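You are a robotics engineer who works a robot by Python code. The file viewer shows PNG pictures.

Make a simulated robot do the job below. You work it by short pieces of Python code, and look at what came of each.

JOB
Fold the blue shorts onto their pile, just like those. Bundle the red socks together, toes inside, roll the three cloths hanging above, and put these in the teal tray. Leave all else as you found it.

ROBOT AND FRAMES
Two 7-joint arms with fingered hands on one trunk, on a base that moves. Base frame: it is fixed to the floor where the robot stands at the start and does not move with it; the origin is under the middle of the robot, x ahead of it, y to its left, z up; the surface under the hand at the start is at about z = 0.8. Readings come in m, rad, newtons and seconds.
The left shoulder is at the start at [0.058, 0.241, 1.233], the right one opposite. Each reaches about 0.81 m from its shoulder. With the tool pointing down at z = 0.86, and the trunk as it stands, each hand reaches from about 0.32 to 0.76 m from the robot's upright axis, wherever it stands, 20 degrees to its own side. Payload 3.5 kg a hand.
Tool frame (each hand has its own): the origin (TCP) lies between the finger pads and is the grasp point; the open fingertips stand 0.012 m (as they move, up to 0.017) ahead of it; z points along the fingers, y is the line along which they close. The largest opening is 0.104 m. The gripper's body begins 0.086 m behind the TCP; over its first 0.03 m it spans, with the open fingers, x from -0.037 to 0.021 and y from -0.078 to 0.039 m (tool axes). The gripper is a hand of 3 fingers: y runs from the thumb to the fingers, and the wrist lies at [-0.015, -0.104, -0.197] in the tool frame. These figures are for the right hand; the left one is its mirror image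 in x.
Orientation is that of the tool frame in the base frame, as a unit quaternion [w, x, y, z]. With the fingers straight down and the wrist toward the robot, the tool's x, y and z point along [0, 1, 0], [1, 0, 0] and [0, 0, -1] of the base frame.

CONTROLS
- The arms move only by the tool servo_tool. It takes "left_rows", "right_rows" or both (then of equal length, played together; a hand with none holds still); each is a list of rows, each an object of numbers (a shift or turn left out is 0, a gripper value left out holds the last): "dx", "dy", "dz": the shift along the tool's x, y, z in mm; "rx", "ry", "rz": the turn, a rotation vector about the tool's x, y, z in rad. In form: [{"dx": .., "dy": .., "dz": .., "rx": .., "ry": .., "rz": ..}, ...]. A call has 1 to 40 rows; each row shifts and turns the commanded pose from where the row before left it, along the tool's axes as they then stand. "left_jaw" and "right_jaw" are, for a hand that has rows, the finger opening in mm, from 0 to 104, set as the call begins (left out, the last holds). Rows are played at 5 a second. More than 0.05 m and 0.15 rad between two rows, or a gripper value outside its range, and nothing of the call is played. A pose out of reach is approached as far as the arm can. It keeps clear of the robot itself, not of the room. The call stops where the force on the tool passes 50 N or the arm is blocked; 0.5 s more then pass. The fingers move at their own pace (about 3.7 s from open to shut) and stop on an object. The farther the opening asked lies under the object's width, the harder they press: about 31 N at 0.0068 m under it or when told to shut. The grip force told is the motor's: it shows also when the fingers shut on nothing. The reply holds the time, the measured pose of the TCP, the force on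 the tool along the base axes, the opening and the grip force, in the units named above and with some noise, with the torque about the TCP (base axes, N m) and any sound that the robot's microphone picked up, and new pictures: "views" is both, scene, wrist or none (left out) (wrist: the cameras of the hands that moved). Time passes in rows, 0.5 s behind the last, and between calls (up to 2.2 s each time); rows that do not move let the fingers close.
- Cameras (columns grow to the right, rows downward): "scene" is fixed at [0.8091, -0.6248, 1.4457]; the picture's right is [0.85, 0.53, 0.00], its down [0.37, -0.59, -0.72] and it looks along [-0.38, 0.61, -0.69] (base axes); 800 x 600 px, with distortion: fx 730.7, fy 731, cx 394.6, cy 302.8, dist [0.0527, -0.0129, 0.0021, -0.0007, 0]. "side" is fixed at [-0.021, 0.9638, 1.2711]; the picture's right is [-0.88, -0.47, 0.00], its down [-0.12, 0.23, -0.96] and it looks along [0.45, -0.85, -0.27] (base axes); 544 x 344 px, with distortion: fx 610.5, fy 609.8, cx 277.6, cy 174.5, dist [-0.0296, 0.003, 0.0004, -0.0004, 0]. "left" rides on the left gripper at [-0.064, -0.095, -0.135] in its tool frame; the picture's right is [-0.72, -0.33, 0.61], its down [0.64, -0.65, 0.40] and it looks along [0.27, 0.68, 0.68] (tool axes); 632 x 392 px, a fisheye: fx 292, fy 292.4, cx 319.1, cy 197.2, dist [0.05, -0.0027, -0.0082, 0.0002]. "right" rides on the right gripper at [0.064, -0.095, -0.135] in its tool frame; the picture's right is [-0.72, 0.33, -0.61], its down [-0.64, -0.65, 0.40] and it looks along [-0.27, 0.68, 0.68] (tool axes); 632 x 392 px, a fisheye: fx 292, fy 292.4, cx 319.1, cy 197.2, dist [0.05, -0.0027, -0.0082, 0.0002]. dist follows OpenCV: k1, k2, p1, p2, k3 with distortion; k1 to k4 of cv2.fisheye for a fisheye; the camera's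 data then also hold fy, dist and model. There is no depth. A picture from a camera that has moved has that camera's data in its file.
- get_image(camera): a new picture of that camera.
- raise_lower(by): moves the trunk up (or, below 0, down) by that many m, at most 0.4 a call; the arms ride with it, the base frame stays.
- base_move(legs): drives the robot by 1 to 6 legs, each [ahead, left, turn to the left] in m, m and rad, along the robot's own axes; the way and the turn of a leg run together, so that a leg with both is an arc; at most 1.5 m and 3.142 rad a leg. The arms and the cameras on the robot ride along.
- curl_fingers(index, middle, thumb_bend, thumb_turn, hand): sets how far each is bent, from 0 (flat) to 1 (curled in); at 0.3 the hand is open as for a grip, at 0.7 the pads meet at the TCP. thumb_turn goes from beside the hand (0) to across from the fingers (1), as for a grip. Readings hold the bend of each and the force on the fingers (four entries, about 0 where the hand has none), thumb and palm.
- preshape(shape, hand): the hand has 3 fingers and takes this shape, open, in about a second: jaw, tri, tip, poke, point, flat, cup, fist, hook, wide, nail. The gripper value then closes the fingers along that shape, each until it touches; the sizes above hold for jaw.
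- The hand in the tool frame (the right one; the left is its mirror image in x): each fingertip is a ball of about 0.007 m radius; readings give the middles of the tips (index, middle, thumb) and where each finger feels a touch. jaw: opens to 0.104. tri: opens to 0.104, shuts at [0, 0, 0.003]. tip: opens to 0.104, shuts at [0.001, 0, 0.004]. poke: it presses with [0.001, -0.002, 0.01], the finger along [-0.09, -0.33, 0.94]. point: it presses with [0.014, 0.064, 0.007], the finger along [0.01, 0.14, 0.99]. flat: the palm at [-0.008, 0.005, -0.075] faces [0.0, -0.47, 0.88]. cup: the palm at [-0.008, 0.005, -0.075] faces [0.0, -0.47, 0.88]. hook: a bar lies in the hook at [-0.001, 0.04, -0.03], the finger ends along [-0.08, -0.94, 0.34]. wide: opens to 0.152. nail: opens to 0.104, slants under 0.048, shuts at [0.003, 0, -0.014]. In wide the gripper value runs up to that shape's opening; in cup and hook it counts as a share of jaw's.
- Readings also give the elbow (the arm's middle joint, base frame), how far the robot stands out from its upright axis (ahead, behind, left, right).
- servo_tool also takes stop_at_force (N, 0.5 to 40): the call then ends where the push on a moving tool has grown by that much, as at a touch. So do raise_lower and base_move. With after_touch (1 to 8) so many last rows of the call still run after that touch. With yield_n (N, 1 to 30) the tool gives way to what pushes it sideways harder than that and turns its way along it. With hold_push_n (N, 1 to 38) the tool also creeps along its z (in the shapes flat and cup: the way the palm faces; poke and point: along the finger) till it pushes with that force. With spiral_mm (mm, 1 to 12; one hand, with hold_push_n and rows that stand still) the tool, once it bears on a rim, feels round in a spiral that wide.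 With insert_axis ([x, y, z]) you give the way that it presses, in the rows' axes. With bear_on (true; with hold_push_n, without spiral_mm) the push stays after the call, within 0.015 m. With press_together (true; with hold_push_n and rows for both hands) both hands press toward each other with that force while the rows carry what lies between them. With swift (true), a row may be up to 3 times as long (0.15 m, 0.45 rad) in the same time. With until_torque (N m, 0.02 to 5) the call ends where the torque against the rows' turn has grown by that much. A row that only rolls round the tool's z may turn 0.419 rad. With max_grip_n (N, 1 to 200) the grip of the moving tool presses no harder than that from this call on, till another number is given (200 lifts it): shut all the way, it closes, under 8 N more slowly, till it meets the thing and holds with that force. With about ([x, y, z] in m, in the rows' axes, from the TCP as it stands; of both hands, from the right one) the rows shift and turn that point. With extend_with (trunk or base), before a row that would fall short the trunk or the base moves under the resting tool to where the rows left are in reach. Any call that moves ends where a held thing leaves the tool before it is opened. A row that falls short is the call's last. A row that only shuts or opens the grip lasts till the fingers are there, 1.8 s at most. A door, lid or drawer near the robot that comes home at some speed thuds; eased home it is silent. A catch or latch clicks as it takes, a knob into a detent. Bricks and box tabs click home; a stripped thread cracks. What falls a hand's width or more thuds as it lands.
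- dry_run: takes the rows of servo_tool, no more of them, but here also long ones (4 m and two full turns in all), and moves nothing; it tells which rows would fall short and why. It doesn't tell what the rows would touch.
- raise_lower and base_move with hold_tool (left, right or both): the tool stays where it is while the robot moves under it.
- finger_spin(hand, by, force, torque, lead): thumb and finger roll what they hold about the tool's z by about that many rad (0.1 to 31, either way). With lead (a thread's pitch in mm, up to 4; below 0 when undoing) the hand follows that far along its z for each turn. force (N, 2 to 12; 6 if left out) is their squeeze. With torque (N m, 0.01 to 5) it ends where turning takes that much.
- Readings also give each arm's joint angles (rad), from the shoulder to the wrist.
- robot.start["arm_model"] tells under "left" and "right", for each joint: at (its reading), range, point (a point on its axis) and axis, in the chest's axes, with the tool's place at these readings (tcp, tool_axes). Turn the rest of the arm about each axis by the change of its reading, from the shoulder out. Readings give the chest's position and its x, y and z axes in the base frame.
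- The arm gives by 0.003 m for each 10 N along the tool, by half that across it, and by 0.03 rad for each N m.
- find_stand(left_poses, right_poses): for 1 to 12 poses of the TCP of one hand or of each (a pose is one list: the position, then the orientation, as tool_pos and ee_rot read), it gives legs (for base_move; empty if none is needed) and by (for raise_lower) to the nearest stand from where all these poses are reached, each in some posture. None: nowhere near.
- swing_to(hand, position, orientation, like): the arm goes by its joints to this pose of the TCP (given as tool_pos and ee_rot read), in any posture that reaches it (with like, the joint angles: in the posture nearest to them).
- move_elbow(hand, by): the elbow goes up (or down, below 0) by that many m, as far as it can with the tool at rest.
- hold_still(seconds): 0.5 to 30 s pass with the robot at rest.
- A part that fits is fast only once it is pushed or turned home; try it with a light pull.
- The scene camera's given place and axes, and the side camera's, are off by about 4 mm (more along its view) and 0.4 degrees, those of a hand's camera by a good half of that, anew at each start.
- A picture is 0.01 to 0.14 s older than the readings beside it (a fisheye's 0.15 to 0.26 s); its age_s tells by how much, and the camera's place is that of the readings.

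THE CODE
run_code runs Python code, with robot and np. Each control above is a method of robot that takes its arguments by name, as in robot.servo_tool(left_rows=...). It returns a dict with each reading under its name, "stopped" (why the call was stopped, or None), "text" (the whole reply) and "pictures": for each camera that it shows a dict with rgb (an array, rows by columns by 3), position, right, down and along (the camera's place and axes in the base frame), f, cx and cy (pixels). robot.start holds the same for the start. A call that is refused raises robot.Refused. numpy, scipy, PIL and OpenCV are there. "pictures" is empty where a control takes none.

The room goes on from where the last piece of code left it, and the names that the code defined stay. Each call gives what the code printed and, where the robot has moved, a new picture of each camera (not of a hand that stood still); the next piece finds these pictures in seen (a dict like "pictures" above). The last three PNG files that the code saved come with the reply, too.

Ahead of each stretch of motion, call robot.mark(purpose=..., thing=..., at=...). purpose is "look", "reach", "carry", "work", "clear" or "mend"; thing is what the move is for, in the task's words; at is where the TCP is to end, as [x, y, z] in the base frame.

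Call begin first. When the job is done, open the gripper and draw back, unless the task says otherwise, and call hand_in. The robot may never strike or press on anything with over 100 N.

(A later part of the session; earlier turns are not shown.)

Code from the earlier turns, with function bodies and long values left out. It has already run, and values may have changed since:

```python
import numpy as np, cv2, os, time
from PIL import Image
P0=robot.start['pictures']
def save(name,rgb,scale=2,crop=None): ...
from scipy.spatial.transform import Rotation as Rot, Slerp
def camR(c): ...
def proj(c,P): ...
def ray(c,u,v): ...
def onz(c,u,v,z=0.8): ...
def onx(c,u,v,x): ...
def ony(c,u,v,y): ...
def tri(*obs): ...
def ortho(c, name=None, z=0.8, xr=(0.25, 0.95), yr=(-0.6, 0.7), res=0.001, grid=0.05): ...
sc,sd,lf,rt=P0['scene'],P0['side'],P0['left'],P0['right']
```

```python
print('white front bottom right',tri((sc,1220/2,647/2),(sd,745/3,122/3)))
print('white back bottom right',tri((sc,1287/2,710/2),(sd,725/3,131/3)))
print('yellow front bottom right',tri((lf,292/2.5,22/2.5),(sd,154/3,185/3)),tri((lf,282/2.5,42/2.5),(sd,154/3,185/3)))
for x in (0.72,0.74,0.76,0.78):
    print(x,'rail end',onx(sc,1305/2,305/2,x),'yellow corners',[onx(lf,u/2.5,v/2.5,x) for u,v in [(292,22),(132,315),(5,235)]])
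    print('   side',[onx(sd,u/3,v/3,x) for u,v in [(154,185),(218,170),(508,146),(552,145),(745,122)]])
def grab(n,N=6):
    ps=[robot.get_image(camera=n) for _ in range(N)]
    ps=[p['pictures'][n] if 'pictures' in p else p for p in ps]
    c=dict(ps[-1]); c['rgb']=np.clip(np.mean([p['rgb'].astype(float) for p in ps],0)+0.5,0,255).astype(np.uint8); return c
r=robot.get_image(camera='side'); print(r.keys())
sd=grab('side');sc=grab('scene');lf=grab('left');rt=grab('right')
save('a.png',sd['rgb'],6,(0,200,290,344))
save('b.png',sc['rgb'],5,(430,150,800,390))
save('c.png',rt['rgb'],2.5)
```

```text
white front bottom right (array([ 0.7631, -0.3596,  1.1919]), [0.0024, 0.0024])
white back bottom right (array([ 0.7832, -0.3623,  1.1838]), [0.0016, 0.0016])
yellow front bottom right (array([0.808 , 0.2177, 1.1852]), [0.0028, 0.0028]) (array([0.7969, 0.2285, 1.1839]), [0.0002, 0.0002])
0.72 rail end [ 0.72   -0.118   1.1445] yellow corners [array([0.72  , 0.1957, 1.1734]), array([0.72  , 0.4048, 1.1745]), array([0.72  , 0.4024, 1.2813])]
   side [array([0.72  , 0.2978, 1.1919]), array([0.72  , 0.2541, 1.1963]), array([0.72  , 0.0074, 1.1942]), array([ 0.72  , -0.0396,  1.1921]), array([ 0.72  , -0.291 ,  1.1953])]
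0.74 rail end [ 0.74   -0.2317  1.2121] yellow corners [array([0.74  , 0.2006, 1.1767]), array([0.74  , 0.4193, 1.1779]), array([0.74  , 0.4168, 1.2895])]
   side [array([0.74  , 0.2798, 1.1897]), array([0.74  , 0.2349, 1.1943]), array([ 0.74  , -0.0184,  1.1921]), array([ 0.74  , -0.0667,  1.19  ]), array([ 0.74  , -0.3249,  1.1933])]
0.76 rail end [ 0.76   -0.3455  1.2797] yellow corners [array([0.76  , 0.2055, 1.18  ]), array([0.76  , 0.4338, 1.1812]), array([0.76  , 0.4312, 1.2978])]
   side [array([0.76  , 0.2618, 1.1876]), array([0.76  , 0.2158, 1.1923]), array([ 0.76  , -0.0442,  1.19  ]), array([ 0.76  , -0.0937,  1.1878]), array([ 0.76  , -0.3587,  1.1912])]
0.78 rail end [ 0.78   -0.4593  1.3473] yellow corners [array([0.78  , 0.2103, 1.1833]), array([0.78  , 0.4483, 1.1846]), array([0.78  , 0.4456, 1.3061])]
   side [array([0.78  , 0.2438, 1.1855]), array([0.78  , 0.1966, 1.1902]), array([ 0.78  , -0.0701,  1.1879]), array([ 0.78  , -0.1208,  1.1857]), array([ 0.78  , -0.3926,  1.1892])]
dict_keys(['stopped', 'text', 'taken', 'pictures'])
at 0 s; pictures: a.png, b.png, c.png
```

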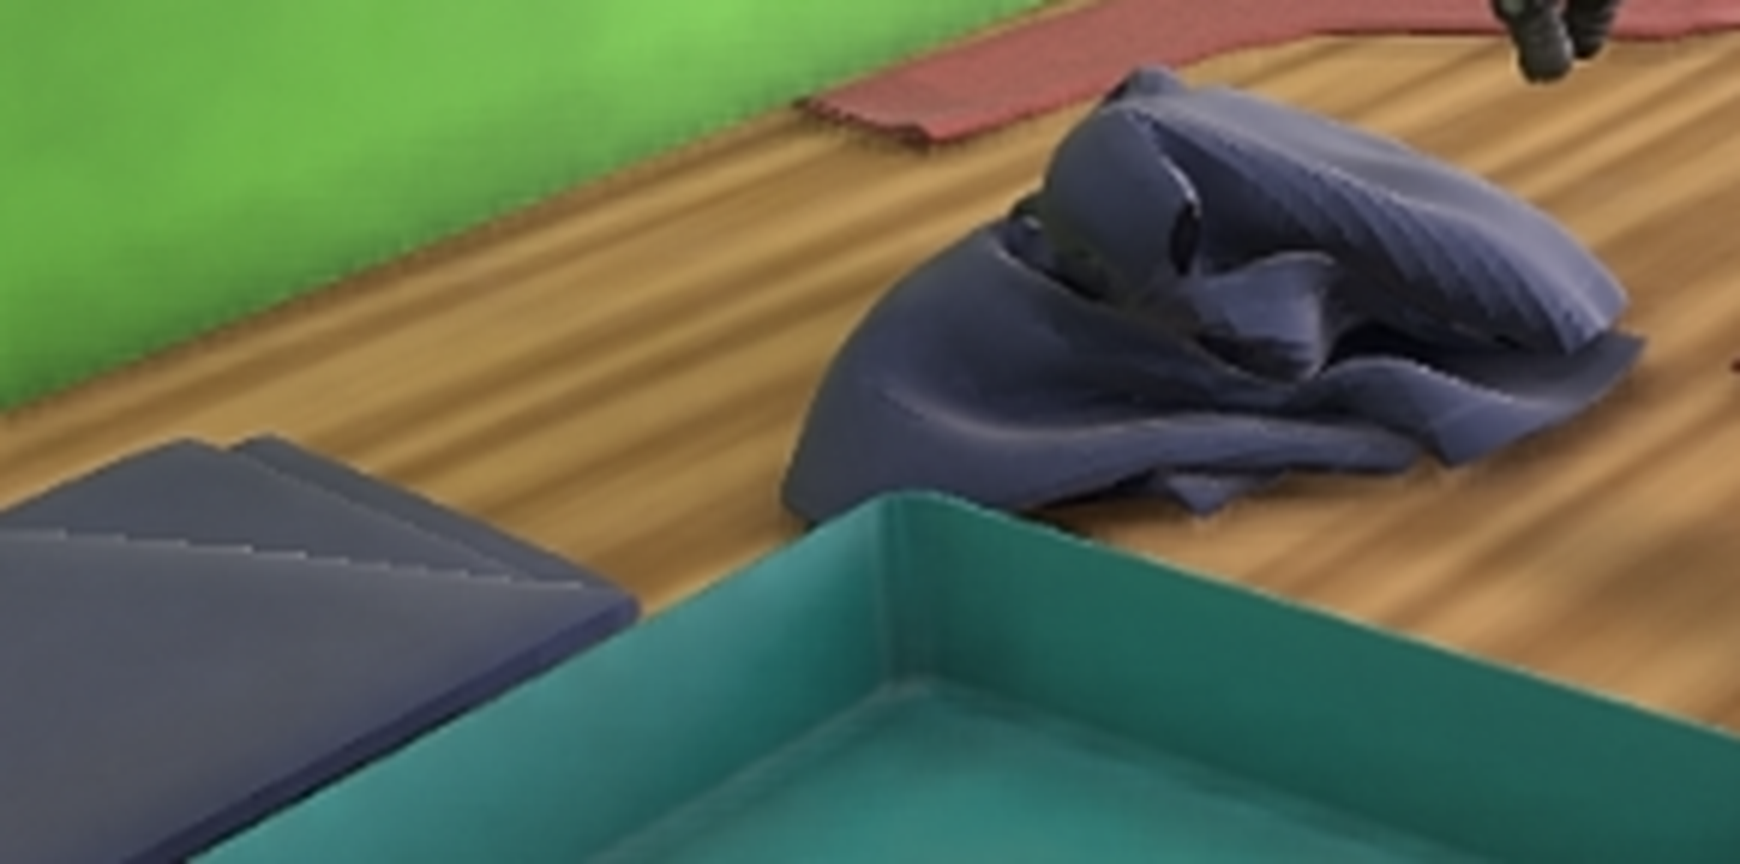

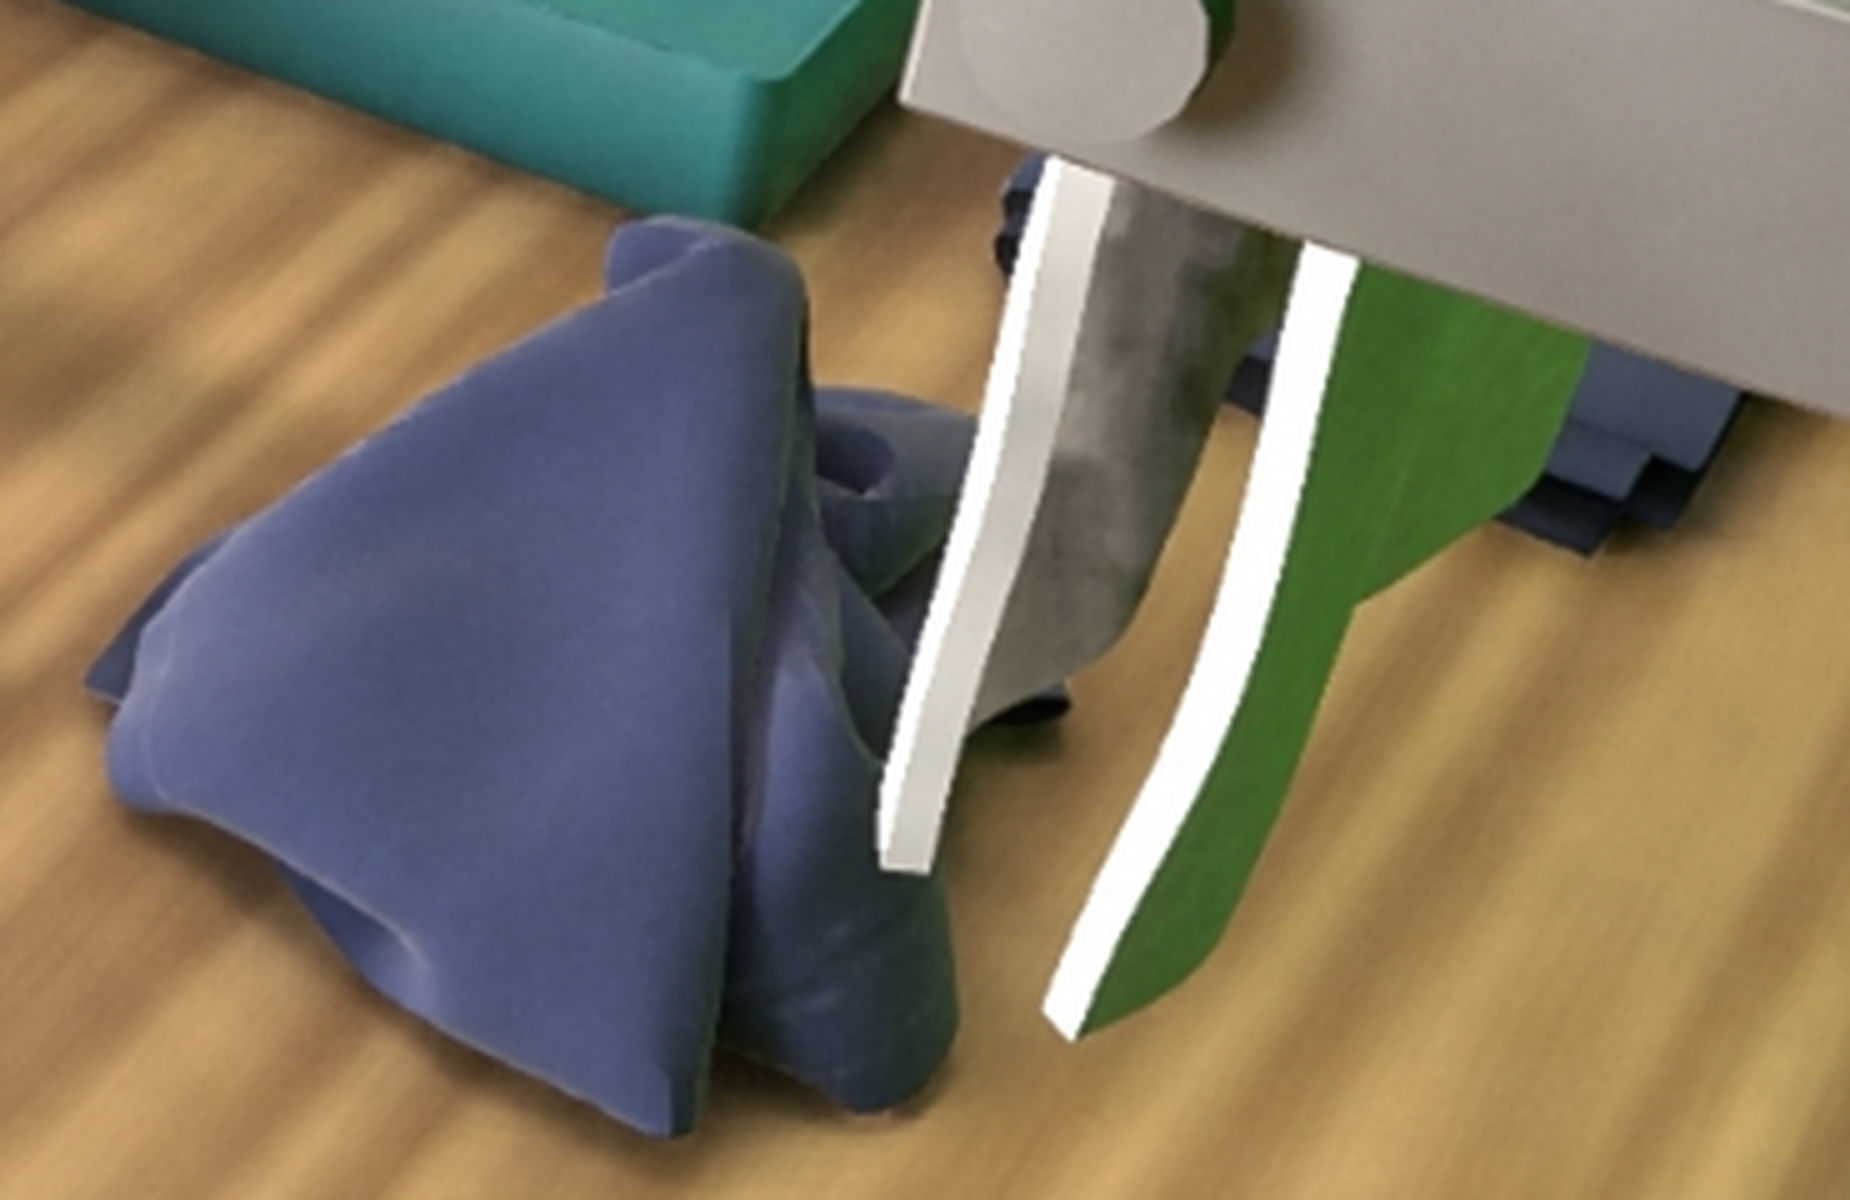

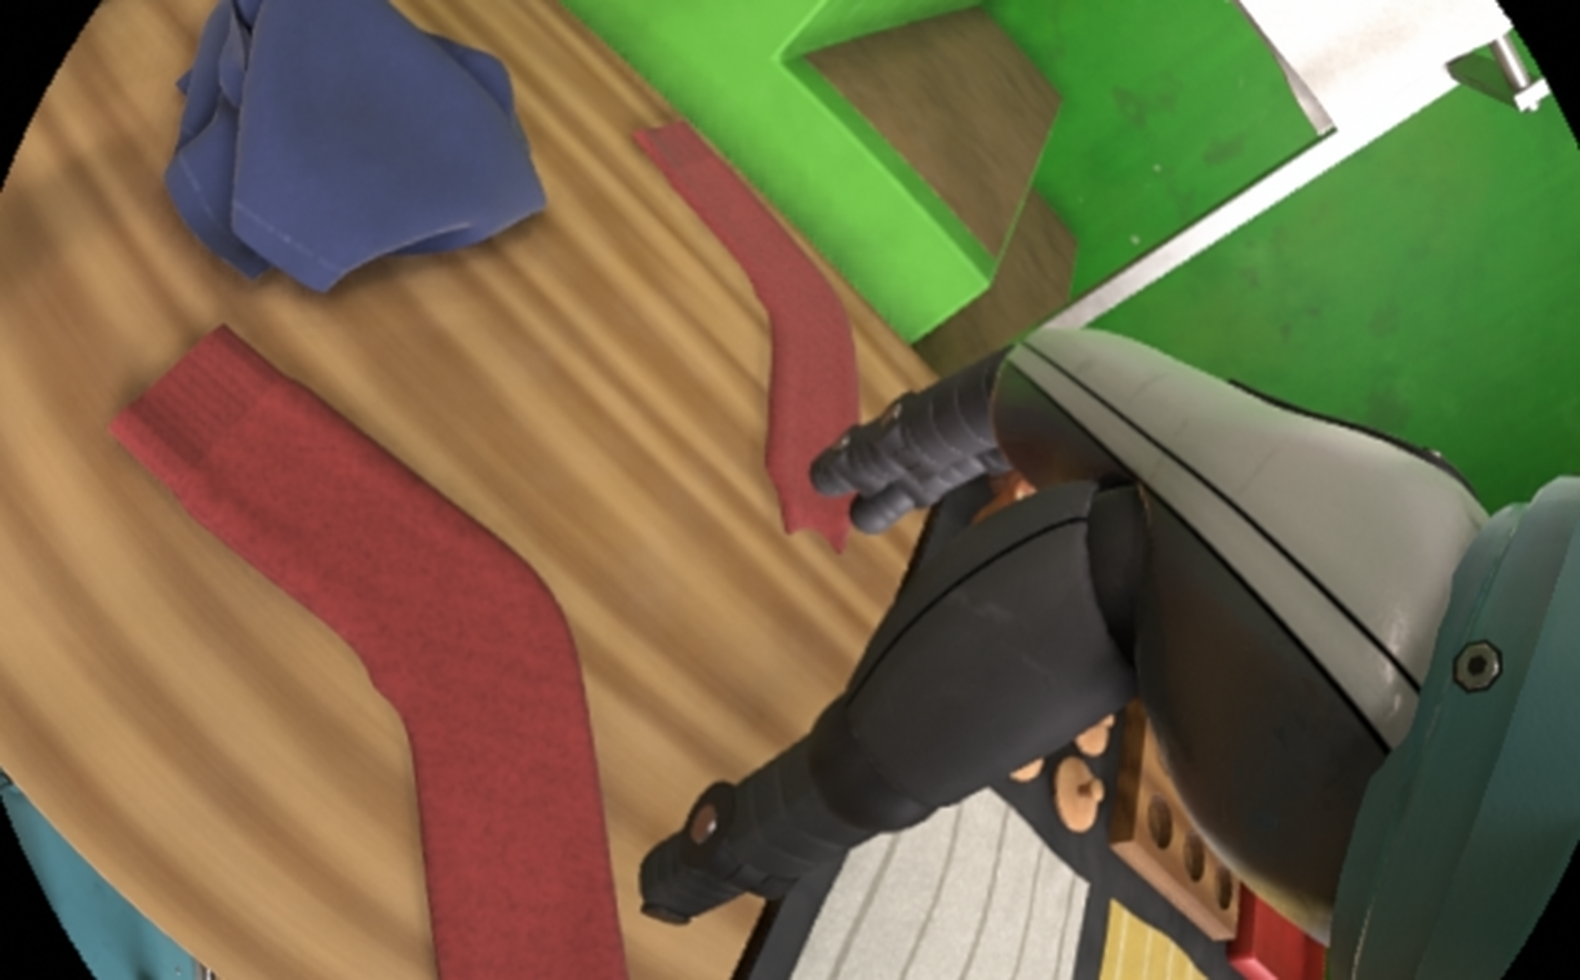

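```python
R0=np.array([[0,1,0],[1,0,0],[0,0,-1.]])
def Rz(a): return Rot.from_euler('z',a,degrees=True).as_matrix()
def Ry(a): return Rot.from_euler('y',a,degrees=True).as_matrix()
def Rx(a): return Rot.from_euler('x',a,degrees=True).as_matrix()
def ori(yaw=0,pitch=0,roll=0):
    # pitch>0: fingers point forward (along heading); roll>0: fingers point to the left of heading
    return Rz(yaw)@Rx(roll)@Ry(-pitch)@R0
def q2R(q): return Rot.from_quat([q[1],q[2],q[3],q[0]]).as_matrix()
def R2q(R):
    q=Rot.from_matrix(R).as_quat(); return [float(q[3]),float(q[0]),float(q[1]),float(q[2])]
ST={'r':robot.start}
CMD={}
LOG=[]
def meas(h,r=None):
    r=r or ST['r']; return np.array(r[h+'_tool_pos'],float),q2R(r[h+'_ee_rot'])
def sync(hs=('left','right')):
    for h in hs: CMD[h]=meas(h)
sync()
def ypr(R):
    e=Rot.from_matrix(R@R0.T).as_euler('ZXY',degrees=True); return np.array([e[0],-e[2],e[1]]).round(1)
def rep(r=None,hs=('left','right')):
    r=r or ST['r']
    print('t',r.get('time_s'),'stopped:',r.get('stopped'))
    for h in hs:
        p,R=meas(h,r)
        print(' ',h,p,'ypr',ypr(R),'err',((p-CMD[h][0])*1000).round(1),'F',r[h+'_ft_force'],'gap',r[h+'_finger_gap'],'grip',r[h+'_finger_force'],'ff',r[h+'_finger forces'],'q',np.round(r[h+'_joint angles'],2))
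    ex=[l for l in r['text'].split('\n') if not l.startswith(('left_','right_','time_s','trunk travel','robot x','stands out','chest'))]
    if ex: print('  ',ex)
def poses2rows(start,poses):
    p,R=start;rows=[]
    for p2,R2 in poses:
        d=R.T@(np.asarray(p2)-p)*1000; rv=Rot.from_matrix(R.T@R2).as_rotvec()
        rows.append(dict(dx=float(d[0]),dy=float(d[1]),dz=float(d[2]),rx=float(rv[0]),ry=float(rv[1]),rz=float(rv[2])))
        p,R=np.asarray(p2,float),R2
    return rows
def dense(start,wps,blend=0.03,n=60):
    # polyline with rounded corners
    pts=[np.array(start[0],float)]+[np.array(w[0],float) for w in wps]
    Rs=[start[1]]
    for w in wps: Rs.append(w[1] if w[1] is not None else Rs[-1])
    sl=Slerp(np.arange(len(Rs)),Rot.from_matrix(np.array(Rs)))
    T=np.linspace(0,len(pts)-1,n*(len(pts)-1)+1);pts=np.array(pts)
    P=np.stack([np.interp(T,np.arange(len(pts)),pts[:,k]) for k in range(3)],1)
    for i in range(1,len(pts)-1):
        a,b=pts[i-1]-pts[i],pts[i+1]-pts[i];la,lb=np.linalg.norm(a),np.linalg.norm(b)
        if min(la,lb)<1e-4 or blend<=0: continue
        d=min(blend,0.45*la,0.45*lb);t0,t1=i-d/la,i+d/lb
        m=(T>t0)&(T<t1);s=np.where(T[m]<i,0.5*(T[m]-t0)/(i-t0),0.5+0.5*(T[m]-i)/(t1-i))[:,None]
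        P[m]=(1-s)**2*(pts[i]+a/la*d)+2*s*(1-s)*pts[i]+s**2*(pts[i]+b/lb*d)
    return T,P,sl
def plan(L=None,R=None,v=0.035,w=0.12,blend=0.03,n=None,ease=True,starts=None):
    starts=starts or CMD
    D={}
    for h,wp in (('left',L),('right',R)):
        if wp: D[h]=dense(starts[h],wp,blend)
    def cost(d):
        T,P,sl=d;Q=sl(T)
        return np.maximum(np.linalg.norm(np.diff(P,axis=0),axis=1)/v,(Q[:-1].inv()*Q[1:]).magnitude()/w)+1e-9
    C={h:cost(d) for h,d in D.items()}
    if len(D)==2 and len(C['left'])==len(C['right']):
        c=np.maximum(C['left'],C['right']);C={h:c for h in D}
    tot=max(c.sum() for c in C.values())
    N=n or max(1,int(np.ceil(tot+(1.0 if ease and tot>2 else 0)-1e-6)))
    ws=np.ones(N)
    if ease and N>3: ws[0]=ws[-1]=0.5
    u=np.cumsum(ws)/ws.sum()
    out={}
    for h,(T,P,sl) in D.items():
        s=np.r_[0,np.cumsum(C[h])];t=np.clip(np.interp(u*s[-1],s,T),0,T[-1])
        out[h]=[(np.array([np.interp(tt,T,P[:,k]) for k in range(3)]),sl(tt).as_matrix()) for tt in t]
    return out
def play(pl,lj=None,rj=None,hold=0,dry=False,quiet=False,**kw):
    N=max(len(x) for x in pl.values())
    pl={h:list(x)+[x[-1]]*(N-len(x)+hold) for h,x in pl.items()};N+=hold
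    if dry:
        a={h+'_rows':poses2rows(CMD[h],x if N<=40 else x[N%2==0::2]) for h,x in pl.items()}
        r=robot.dry_run(**a);print('dry',N,r['text']);return r
    for i in range(0,N,40):
        a={h+'_rows':poses2rows(CMD[h],x[i:i+40]) for h,x in pl.items()}
        if lj is not None and i==0: a['left_jaw']=lj
        if rj is not None and i==0: a['right_jaw']=rj
        r=robot.servo_tool(**a,**kw);ST['r']=r;LOG.append(r['text'])
        for h,x in pl.items(): CMD[h]=x[i:i+40][-1]
        if r['stopped'] or 'hold_push_n' in kw: 
            if not quiet: rep(r,tuple(pl))
            sync(tuple(pl));return r
    if not quiet: rep(r,tuple(pl))
    return r
def go(L=None,R=None,v=0.035,w=0.12,blend=0.03,n=None,ease=True,**kw):
    return play(plan(L,R,v,w,blend,n,ease),**kw)
def do(name,**kw):
    r=getattr(robot,name)(**kw);ST['r']=r;LOG.append(r['text']);return r
def mark(p,t,at): robot.mark(purpose=p,thing=t,at=[round(float(x),3) for x in at])
go(L=[((0.62,0.46,1.03),ori(0))],dry=True)
```

```text
dry 13 every row is in reach
left fingertips at the last pose, as now bent (base frame): [[0.678, 0.455, 1.027], [0.679, 0.472, 1.026], [0.561, 0.46, 1.028]]
at 0 s; pictures: scene, side
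```

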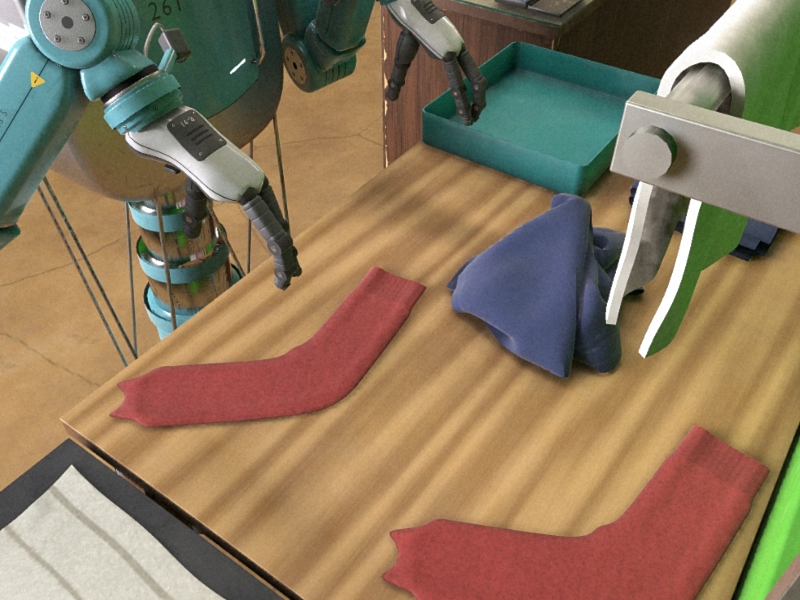

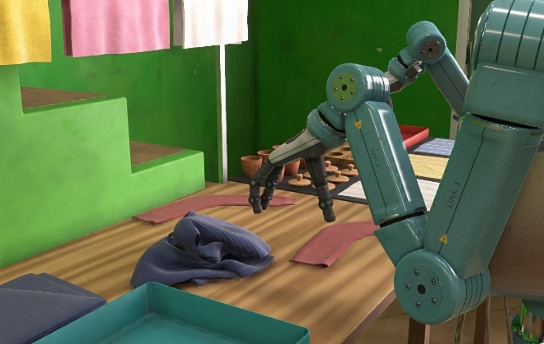

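```python
CAMT={}
for h in ('left','right'):
    p,R=meas(h,robot.start);c=P0[h]
    CAMT[h]=(R.T@(c['position']-p),camR(c)@R)
def vcam(h,p,R):
    c=dict(P0[h]);c['position']=np.array(p)+R@CAMT[h][0];M=CAMT[h][1]@R.T
    c['right'],c['down'],c['along']=M;return c
def drawpoly(im,c,pts,col=(255,0,0),closed=True,s=1):
    pts=np.array(pts,float)
    if closed: pts=np.r_[pts,pts[:1]]
    Q=np.concatenate([np.linspace(a,b,12) for a,b in zip(pts[:-1],pts[1:])])
    uv=proj(c,Q);uv=uv[uv[:,0]>-1e3]
    cv2.polylines(im,[np.round((uv+0.5)*s-0.5).astype(np.int32)],False,col,1,cv2.LINE_AA)
pile=[(0.62,0.28,0.83),(0.83,0.28,0.83),(0.83,0.53,0.83),(0.62,0.53,0.83)]
ims=[]
for p,R in [((0.62,0.46,1.03),ori(0)),((0.62,0.52,1.0),ori(15)),((0.64,0.5,0.98),ori(20,-10)),((0.60,0.45,0.97),ori(30))]:
    im=P0['left']['rgb'].copy();c=vcam('left',p,R);drawpoly(im,c,pile);drawpoly(im,c,[(0.5,-0.05,0.82),(0.73,-0.05,0.82),(0.73,0.2,0.82),(0.5,0.2,0.82)],(255,255,0));ims.append(im)
save('a.png',np.vstack([np.hstack(ims[:2]),np.hstack(ims[2:])]),1)
```

```text
at 0 s; pictures: a.png
```

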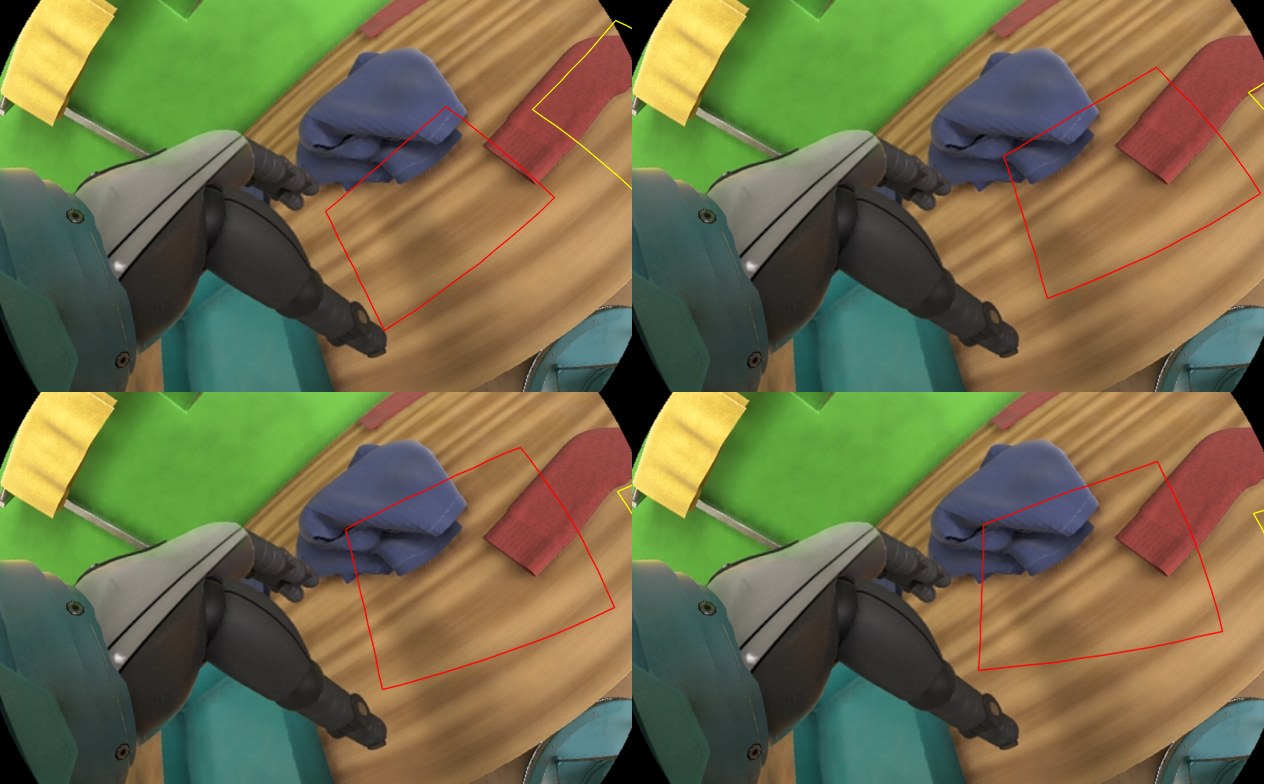

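```python
mark('look','pile of blue shorts',(0.60,0.47,0.96))
r=go(L=[((0.60,0.47,0.96),ori(25))])
pl1=grab('left')
save('a.png',pl1['rgb'],4.5,(300,30,632,330))
ortho(pl1,'o1.png',z=0.83,xr=(0.55,0.95),yr=(0.2,0.65),res=0.0004);
```

```text
t 3.0 stopped: None
  left [0.5991 0.4707 0.9605] ypr [25.   0.1 -0.1] err [-0.9  0.7  0.5] F [1.0, 0.1, 0.4] gap 0.1036 grip 0.1 ff [0.0, 0.1, 0.0, 0.0, 0.1, 0.1] q [ 0.79  0.48  0.07  1.35  0.22 -1.45  0.22]
   ["left joints allow a turn about the tool's z of: [1.222, -1.396]"]
at 3 s; pictures: scene, left, side, a.png, o1.png
```

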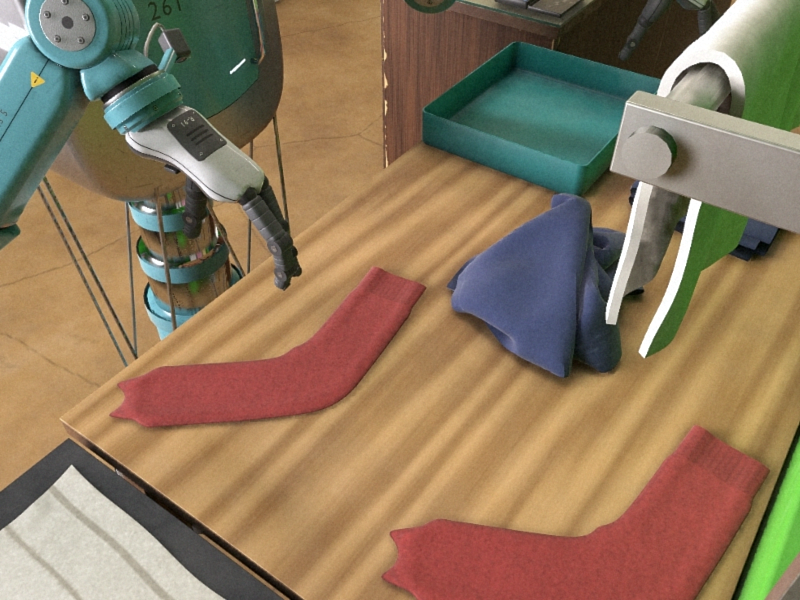

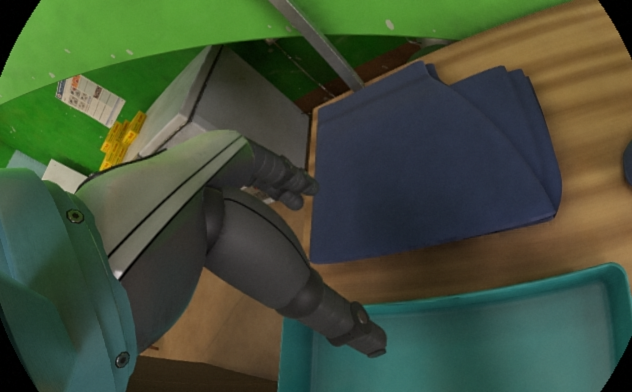

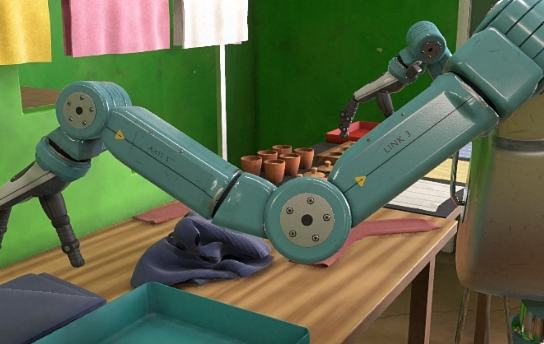

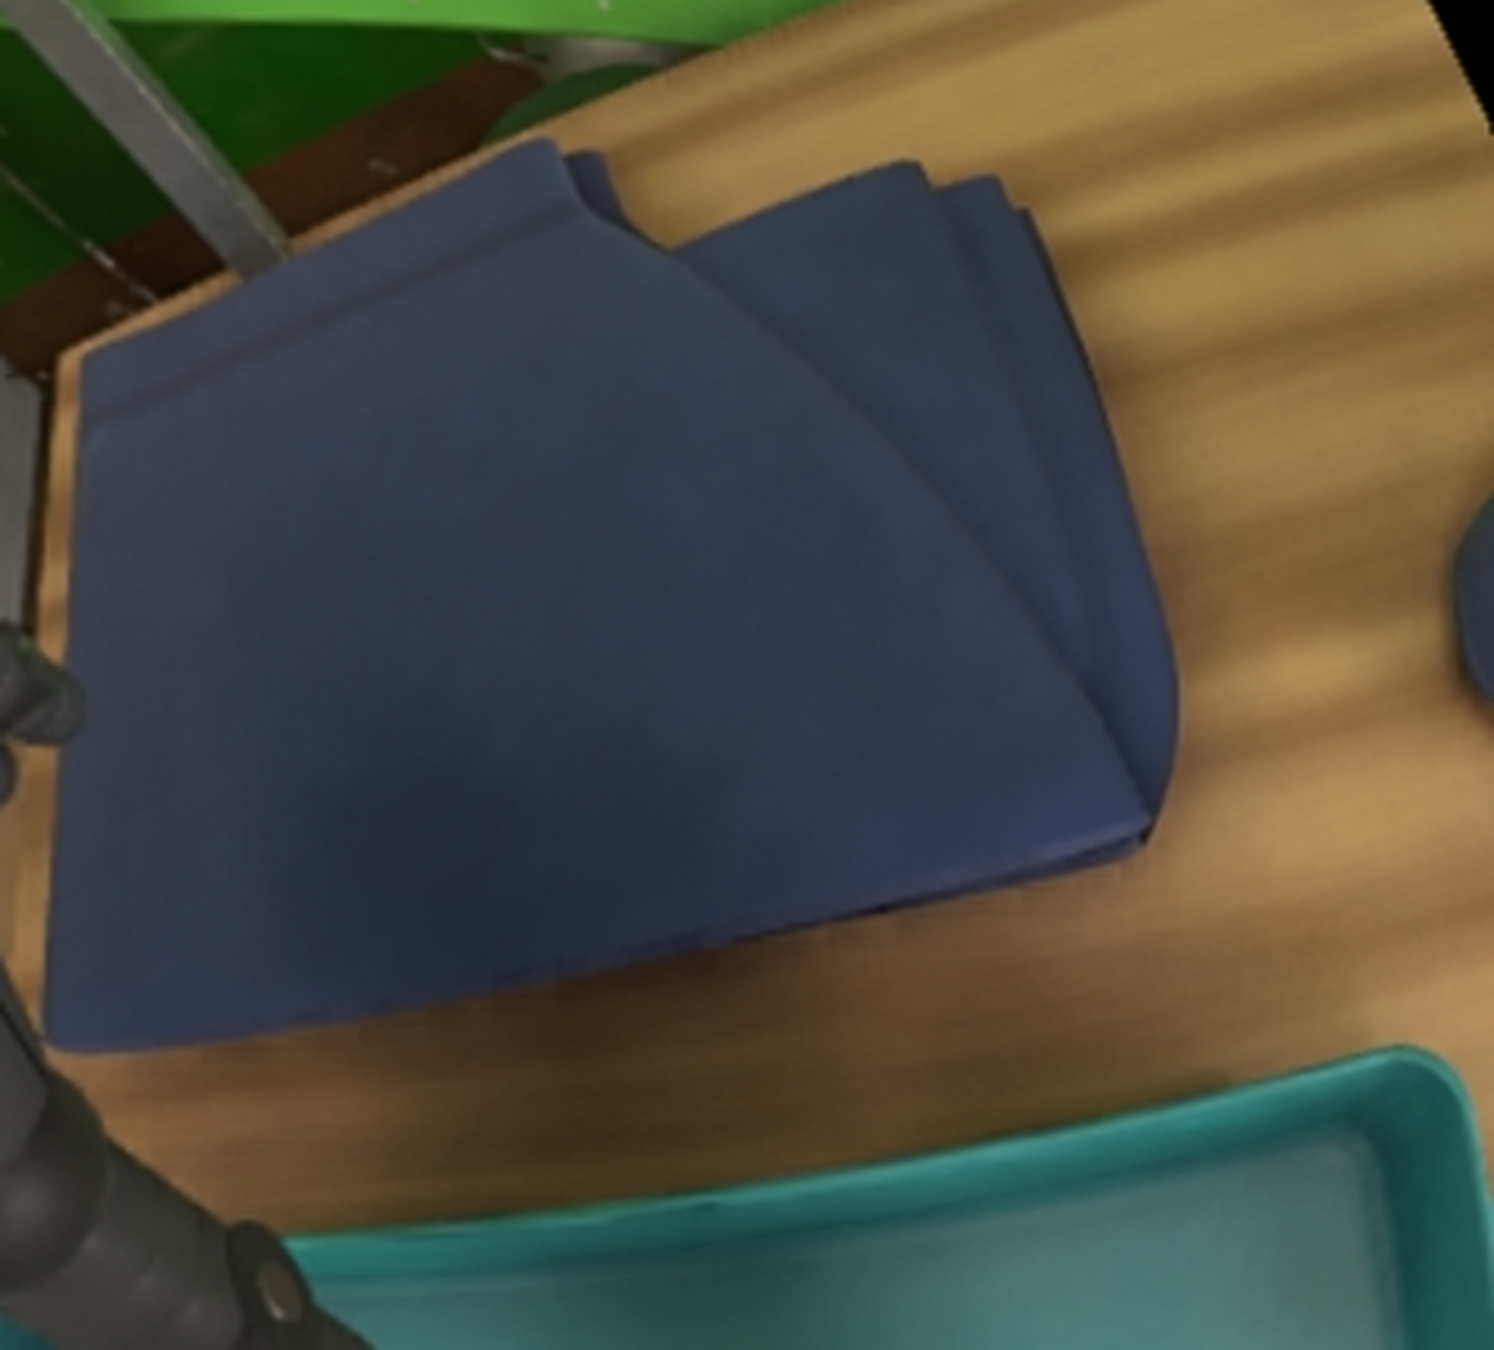

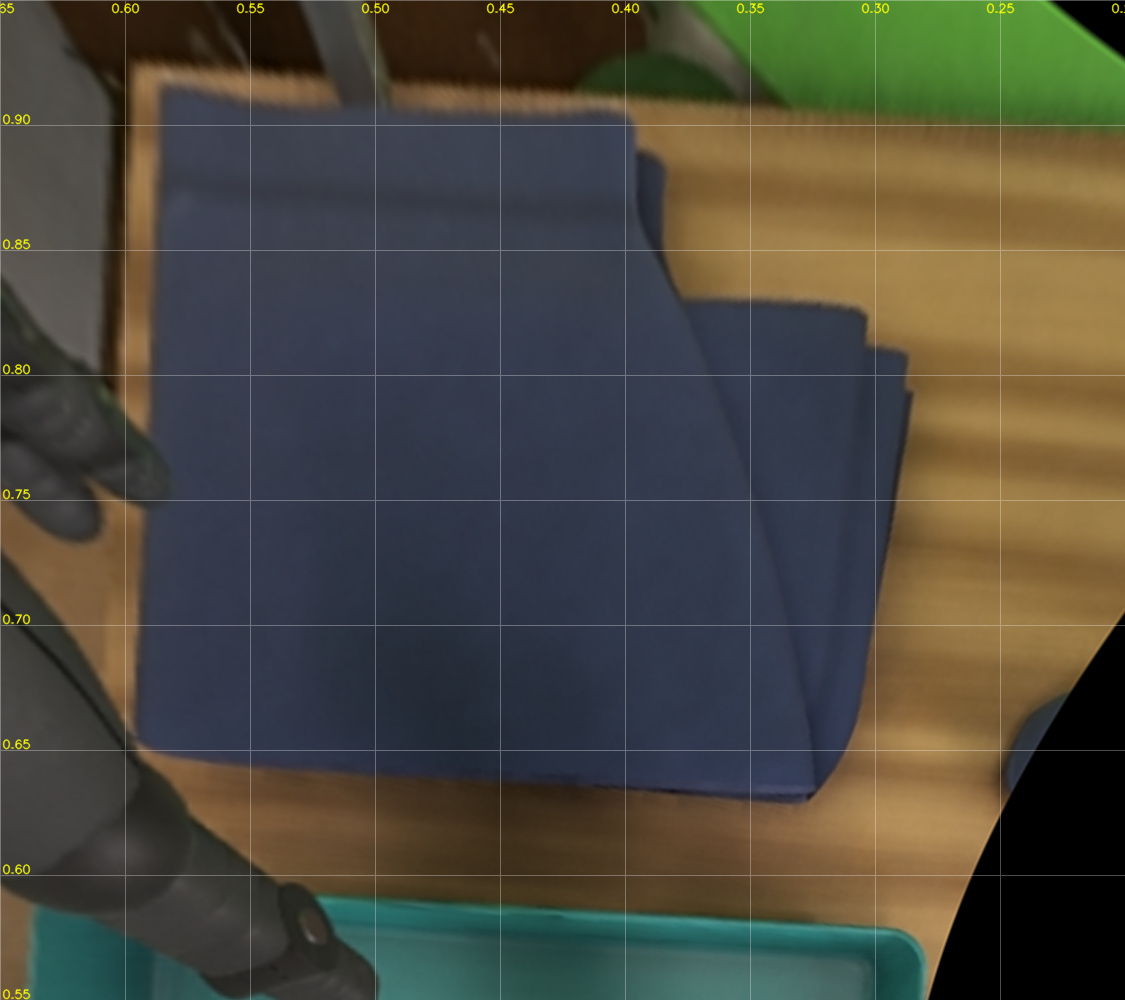

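```python
pl1=grab('left',24)
def enh(im,lo=20,hi=110):
    return np.clip((im.astype(float)-lo)/(hi-lo)*255,0,255).astype(np.uint8)
o=ortho(pl1,None,z=0.83,xr=(0.58,0.95),yr=(0.24,0.63),res=0.0003,grid=0)
Image.fromarray(enh(o,25,100)).save('a.png')
sd=grab('side',16);sc=grab('scene',16)
save('b.png',enh(sd['rgb'],10,140),10,(0,255,130,344))
save('c.png',enh(sc['rgb'],0,130),9,(615,165,800,275))
print('near right top corner',tri((pl1,300+1150/4.5,30+822/4.5),(sd,615/6,200+592/6)))
print('hem corner top',tri((pl1,300+915/4.5,30+162/4.5),(sd,185/6,200+440/6),(sc,430+1700/5,150+468/5)))
print('hem corner 2',tri((pl1,300+995/4.5,30+178/4.5),(sd,268/6,200+436/6),(sc,430+1628/5,150+497/5)))
```

```text
near right top corner (array([0.6326, 0.3224, 0.828 ]), [0.002, 0.002])
hem corner top (array([0.828 , 0.2974, 0.8189]), [0.0066, 0.0037, 0.0034])
hem corner 2 (array([0.8146, 0.2791, 0.8154]), [0.0064, 0.004, 0.003])
at 3 s; pictures: a.png, b.png, c.png
```

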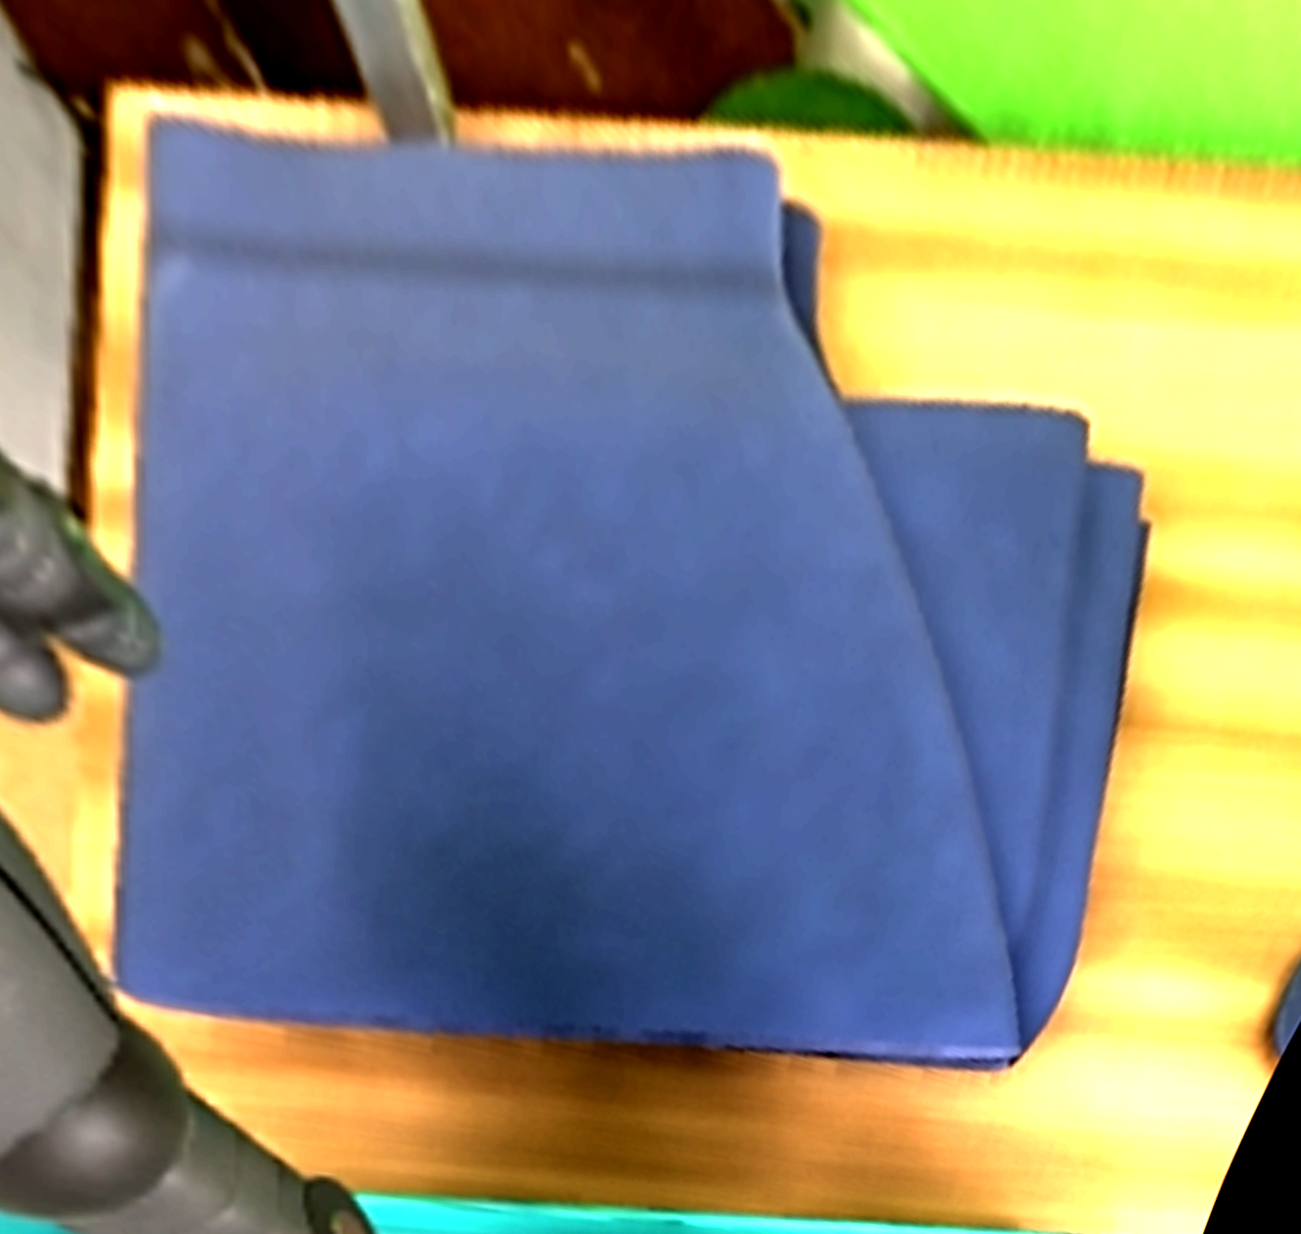

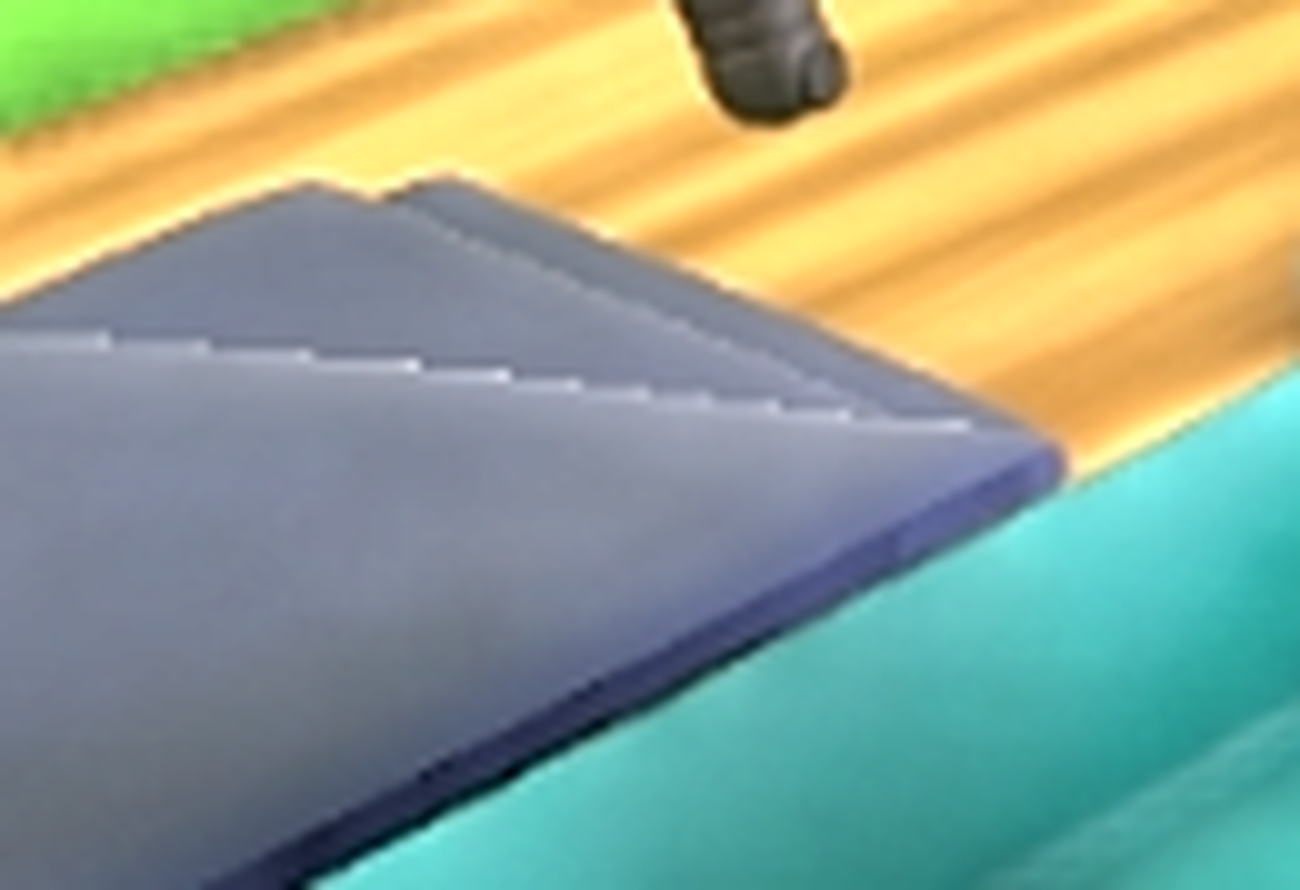

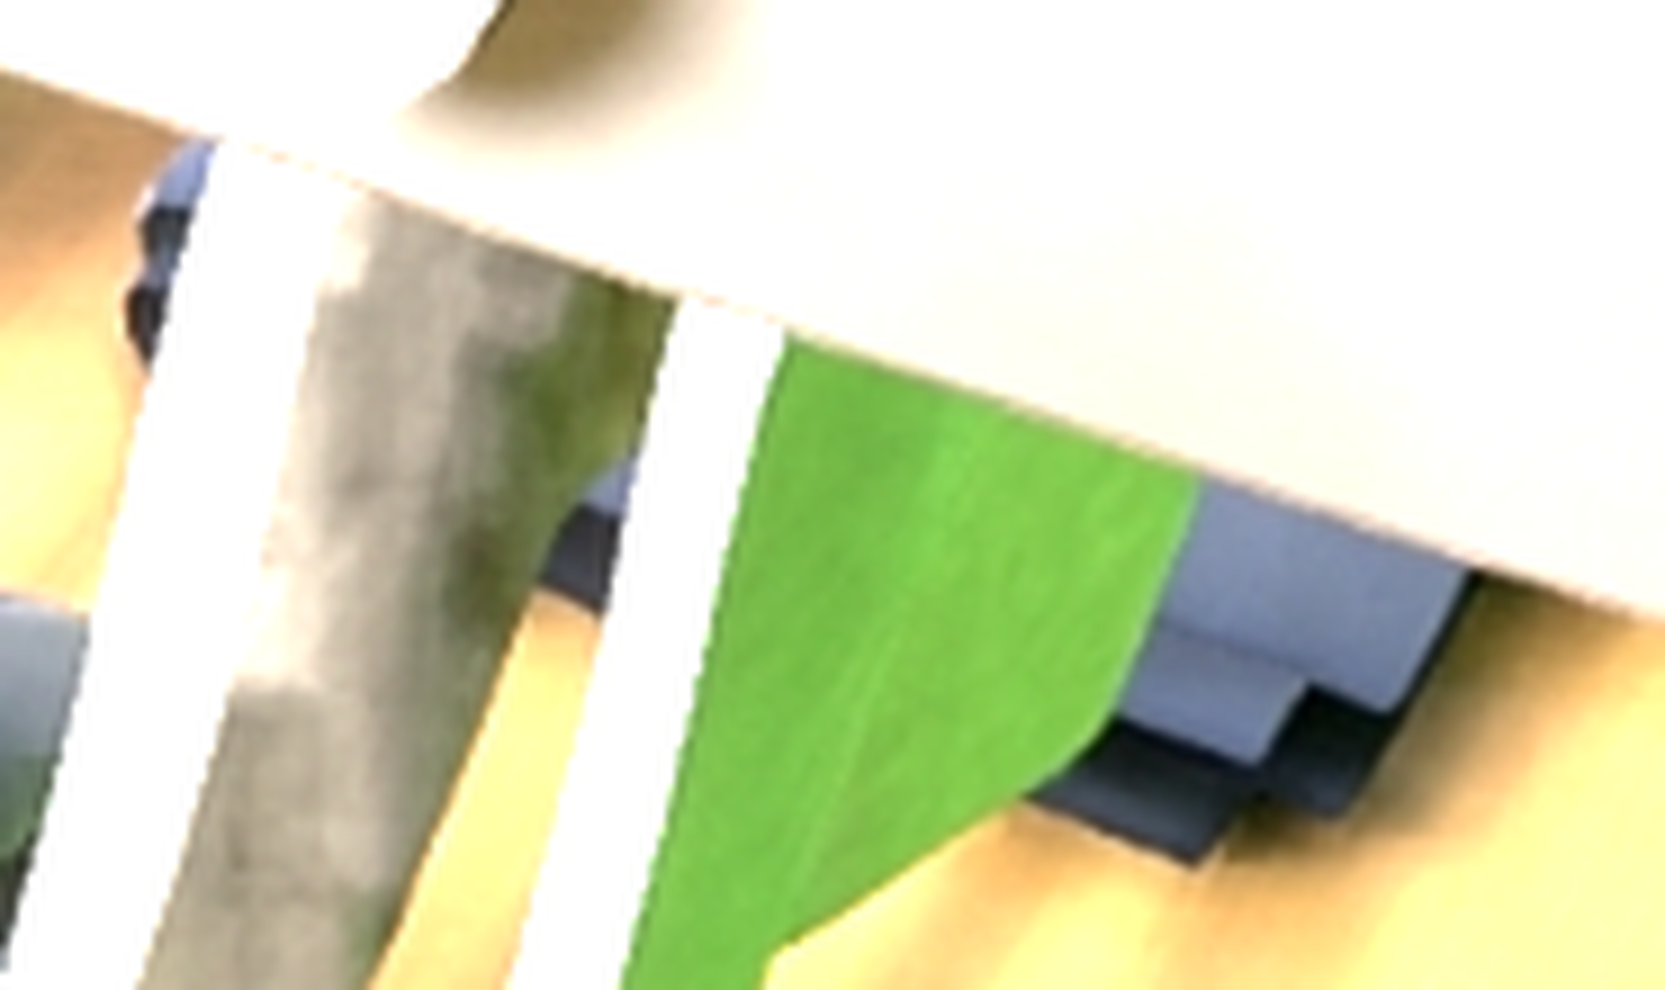

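```python
mark('reach','blue shorts',(0.60,0.21,1.0))
r=go(L=[((0.61,0.21,1.0),ori(0))],R=[((0.60,-0.10,0.99),ori(0))])
lf=grab('left',10);rt=grab('right',10)
save('a.png',enh(lf['rgb'],10,170),4,(260,30,632,360))
save('b.png',enh(rt['rgb'],10,170),4,(0,30,372,360))
```

```text
t 5.3 stopped: None
  left [0.61   0.2097 1.0003] ypr [0.4 0.1 0.2] err [ 0.  -0.3  0.3] F [0.0, 0.0, 0.3] gap 0.1036 grip 0.0 ff [0.0, 0.0, 0.0, 0.0, 0.0, 0.0] q [ 0.88  0.22 -0.3   1.58  0.24 -1.64  0.3 ]
  right [ 0.6005 -0.0997  0.9906] ypr [ 0.  -0.2 -0.1] err [0.5 0.3 0.6] F [-0.4, -0.1, -0.2] gap 0.1036 grip 0.0 ff [0.1, 0.0, 0.0, 0.1, 0.1, 0.0] q [ 1.02  0.2  -0.7   1.53  0.32 -1.61  0.68]
   ["left joints allow a turn about the tool's z of: [1.571, -1.745]", "right joints allow a turn about the tool's z of: [1.396, -1.745]"]
at 5 s; pictures: scene, right, left, side, a.png, b.png
```

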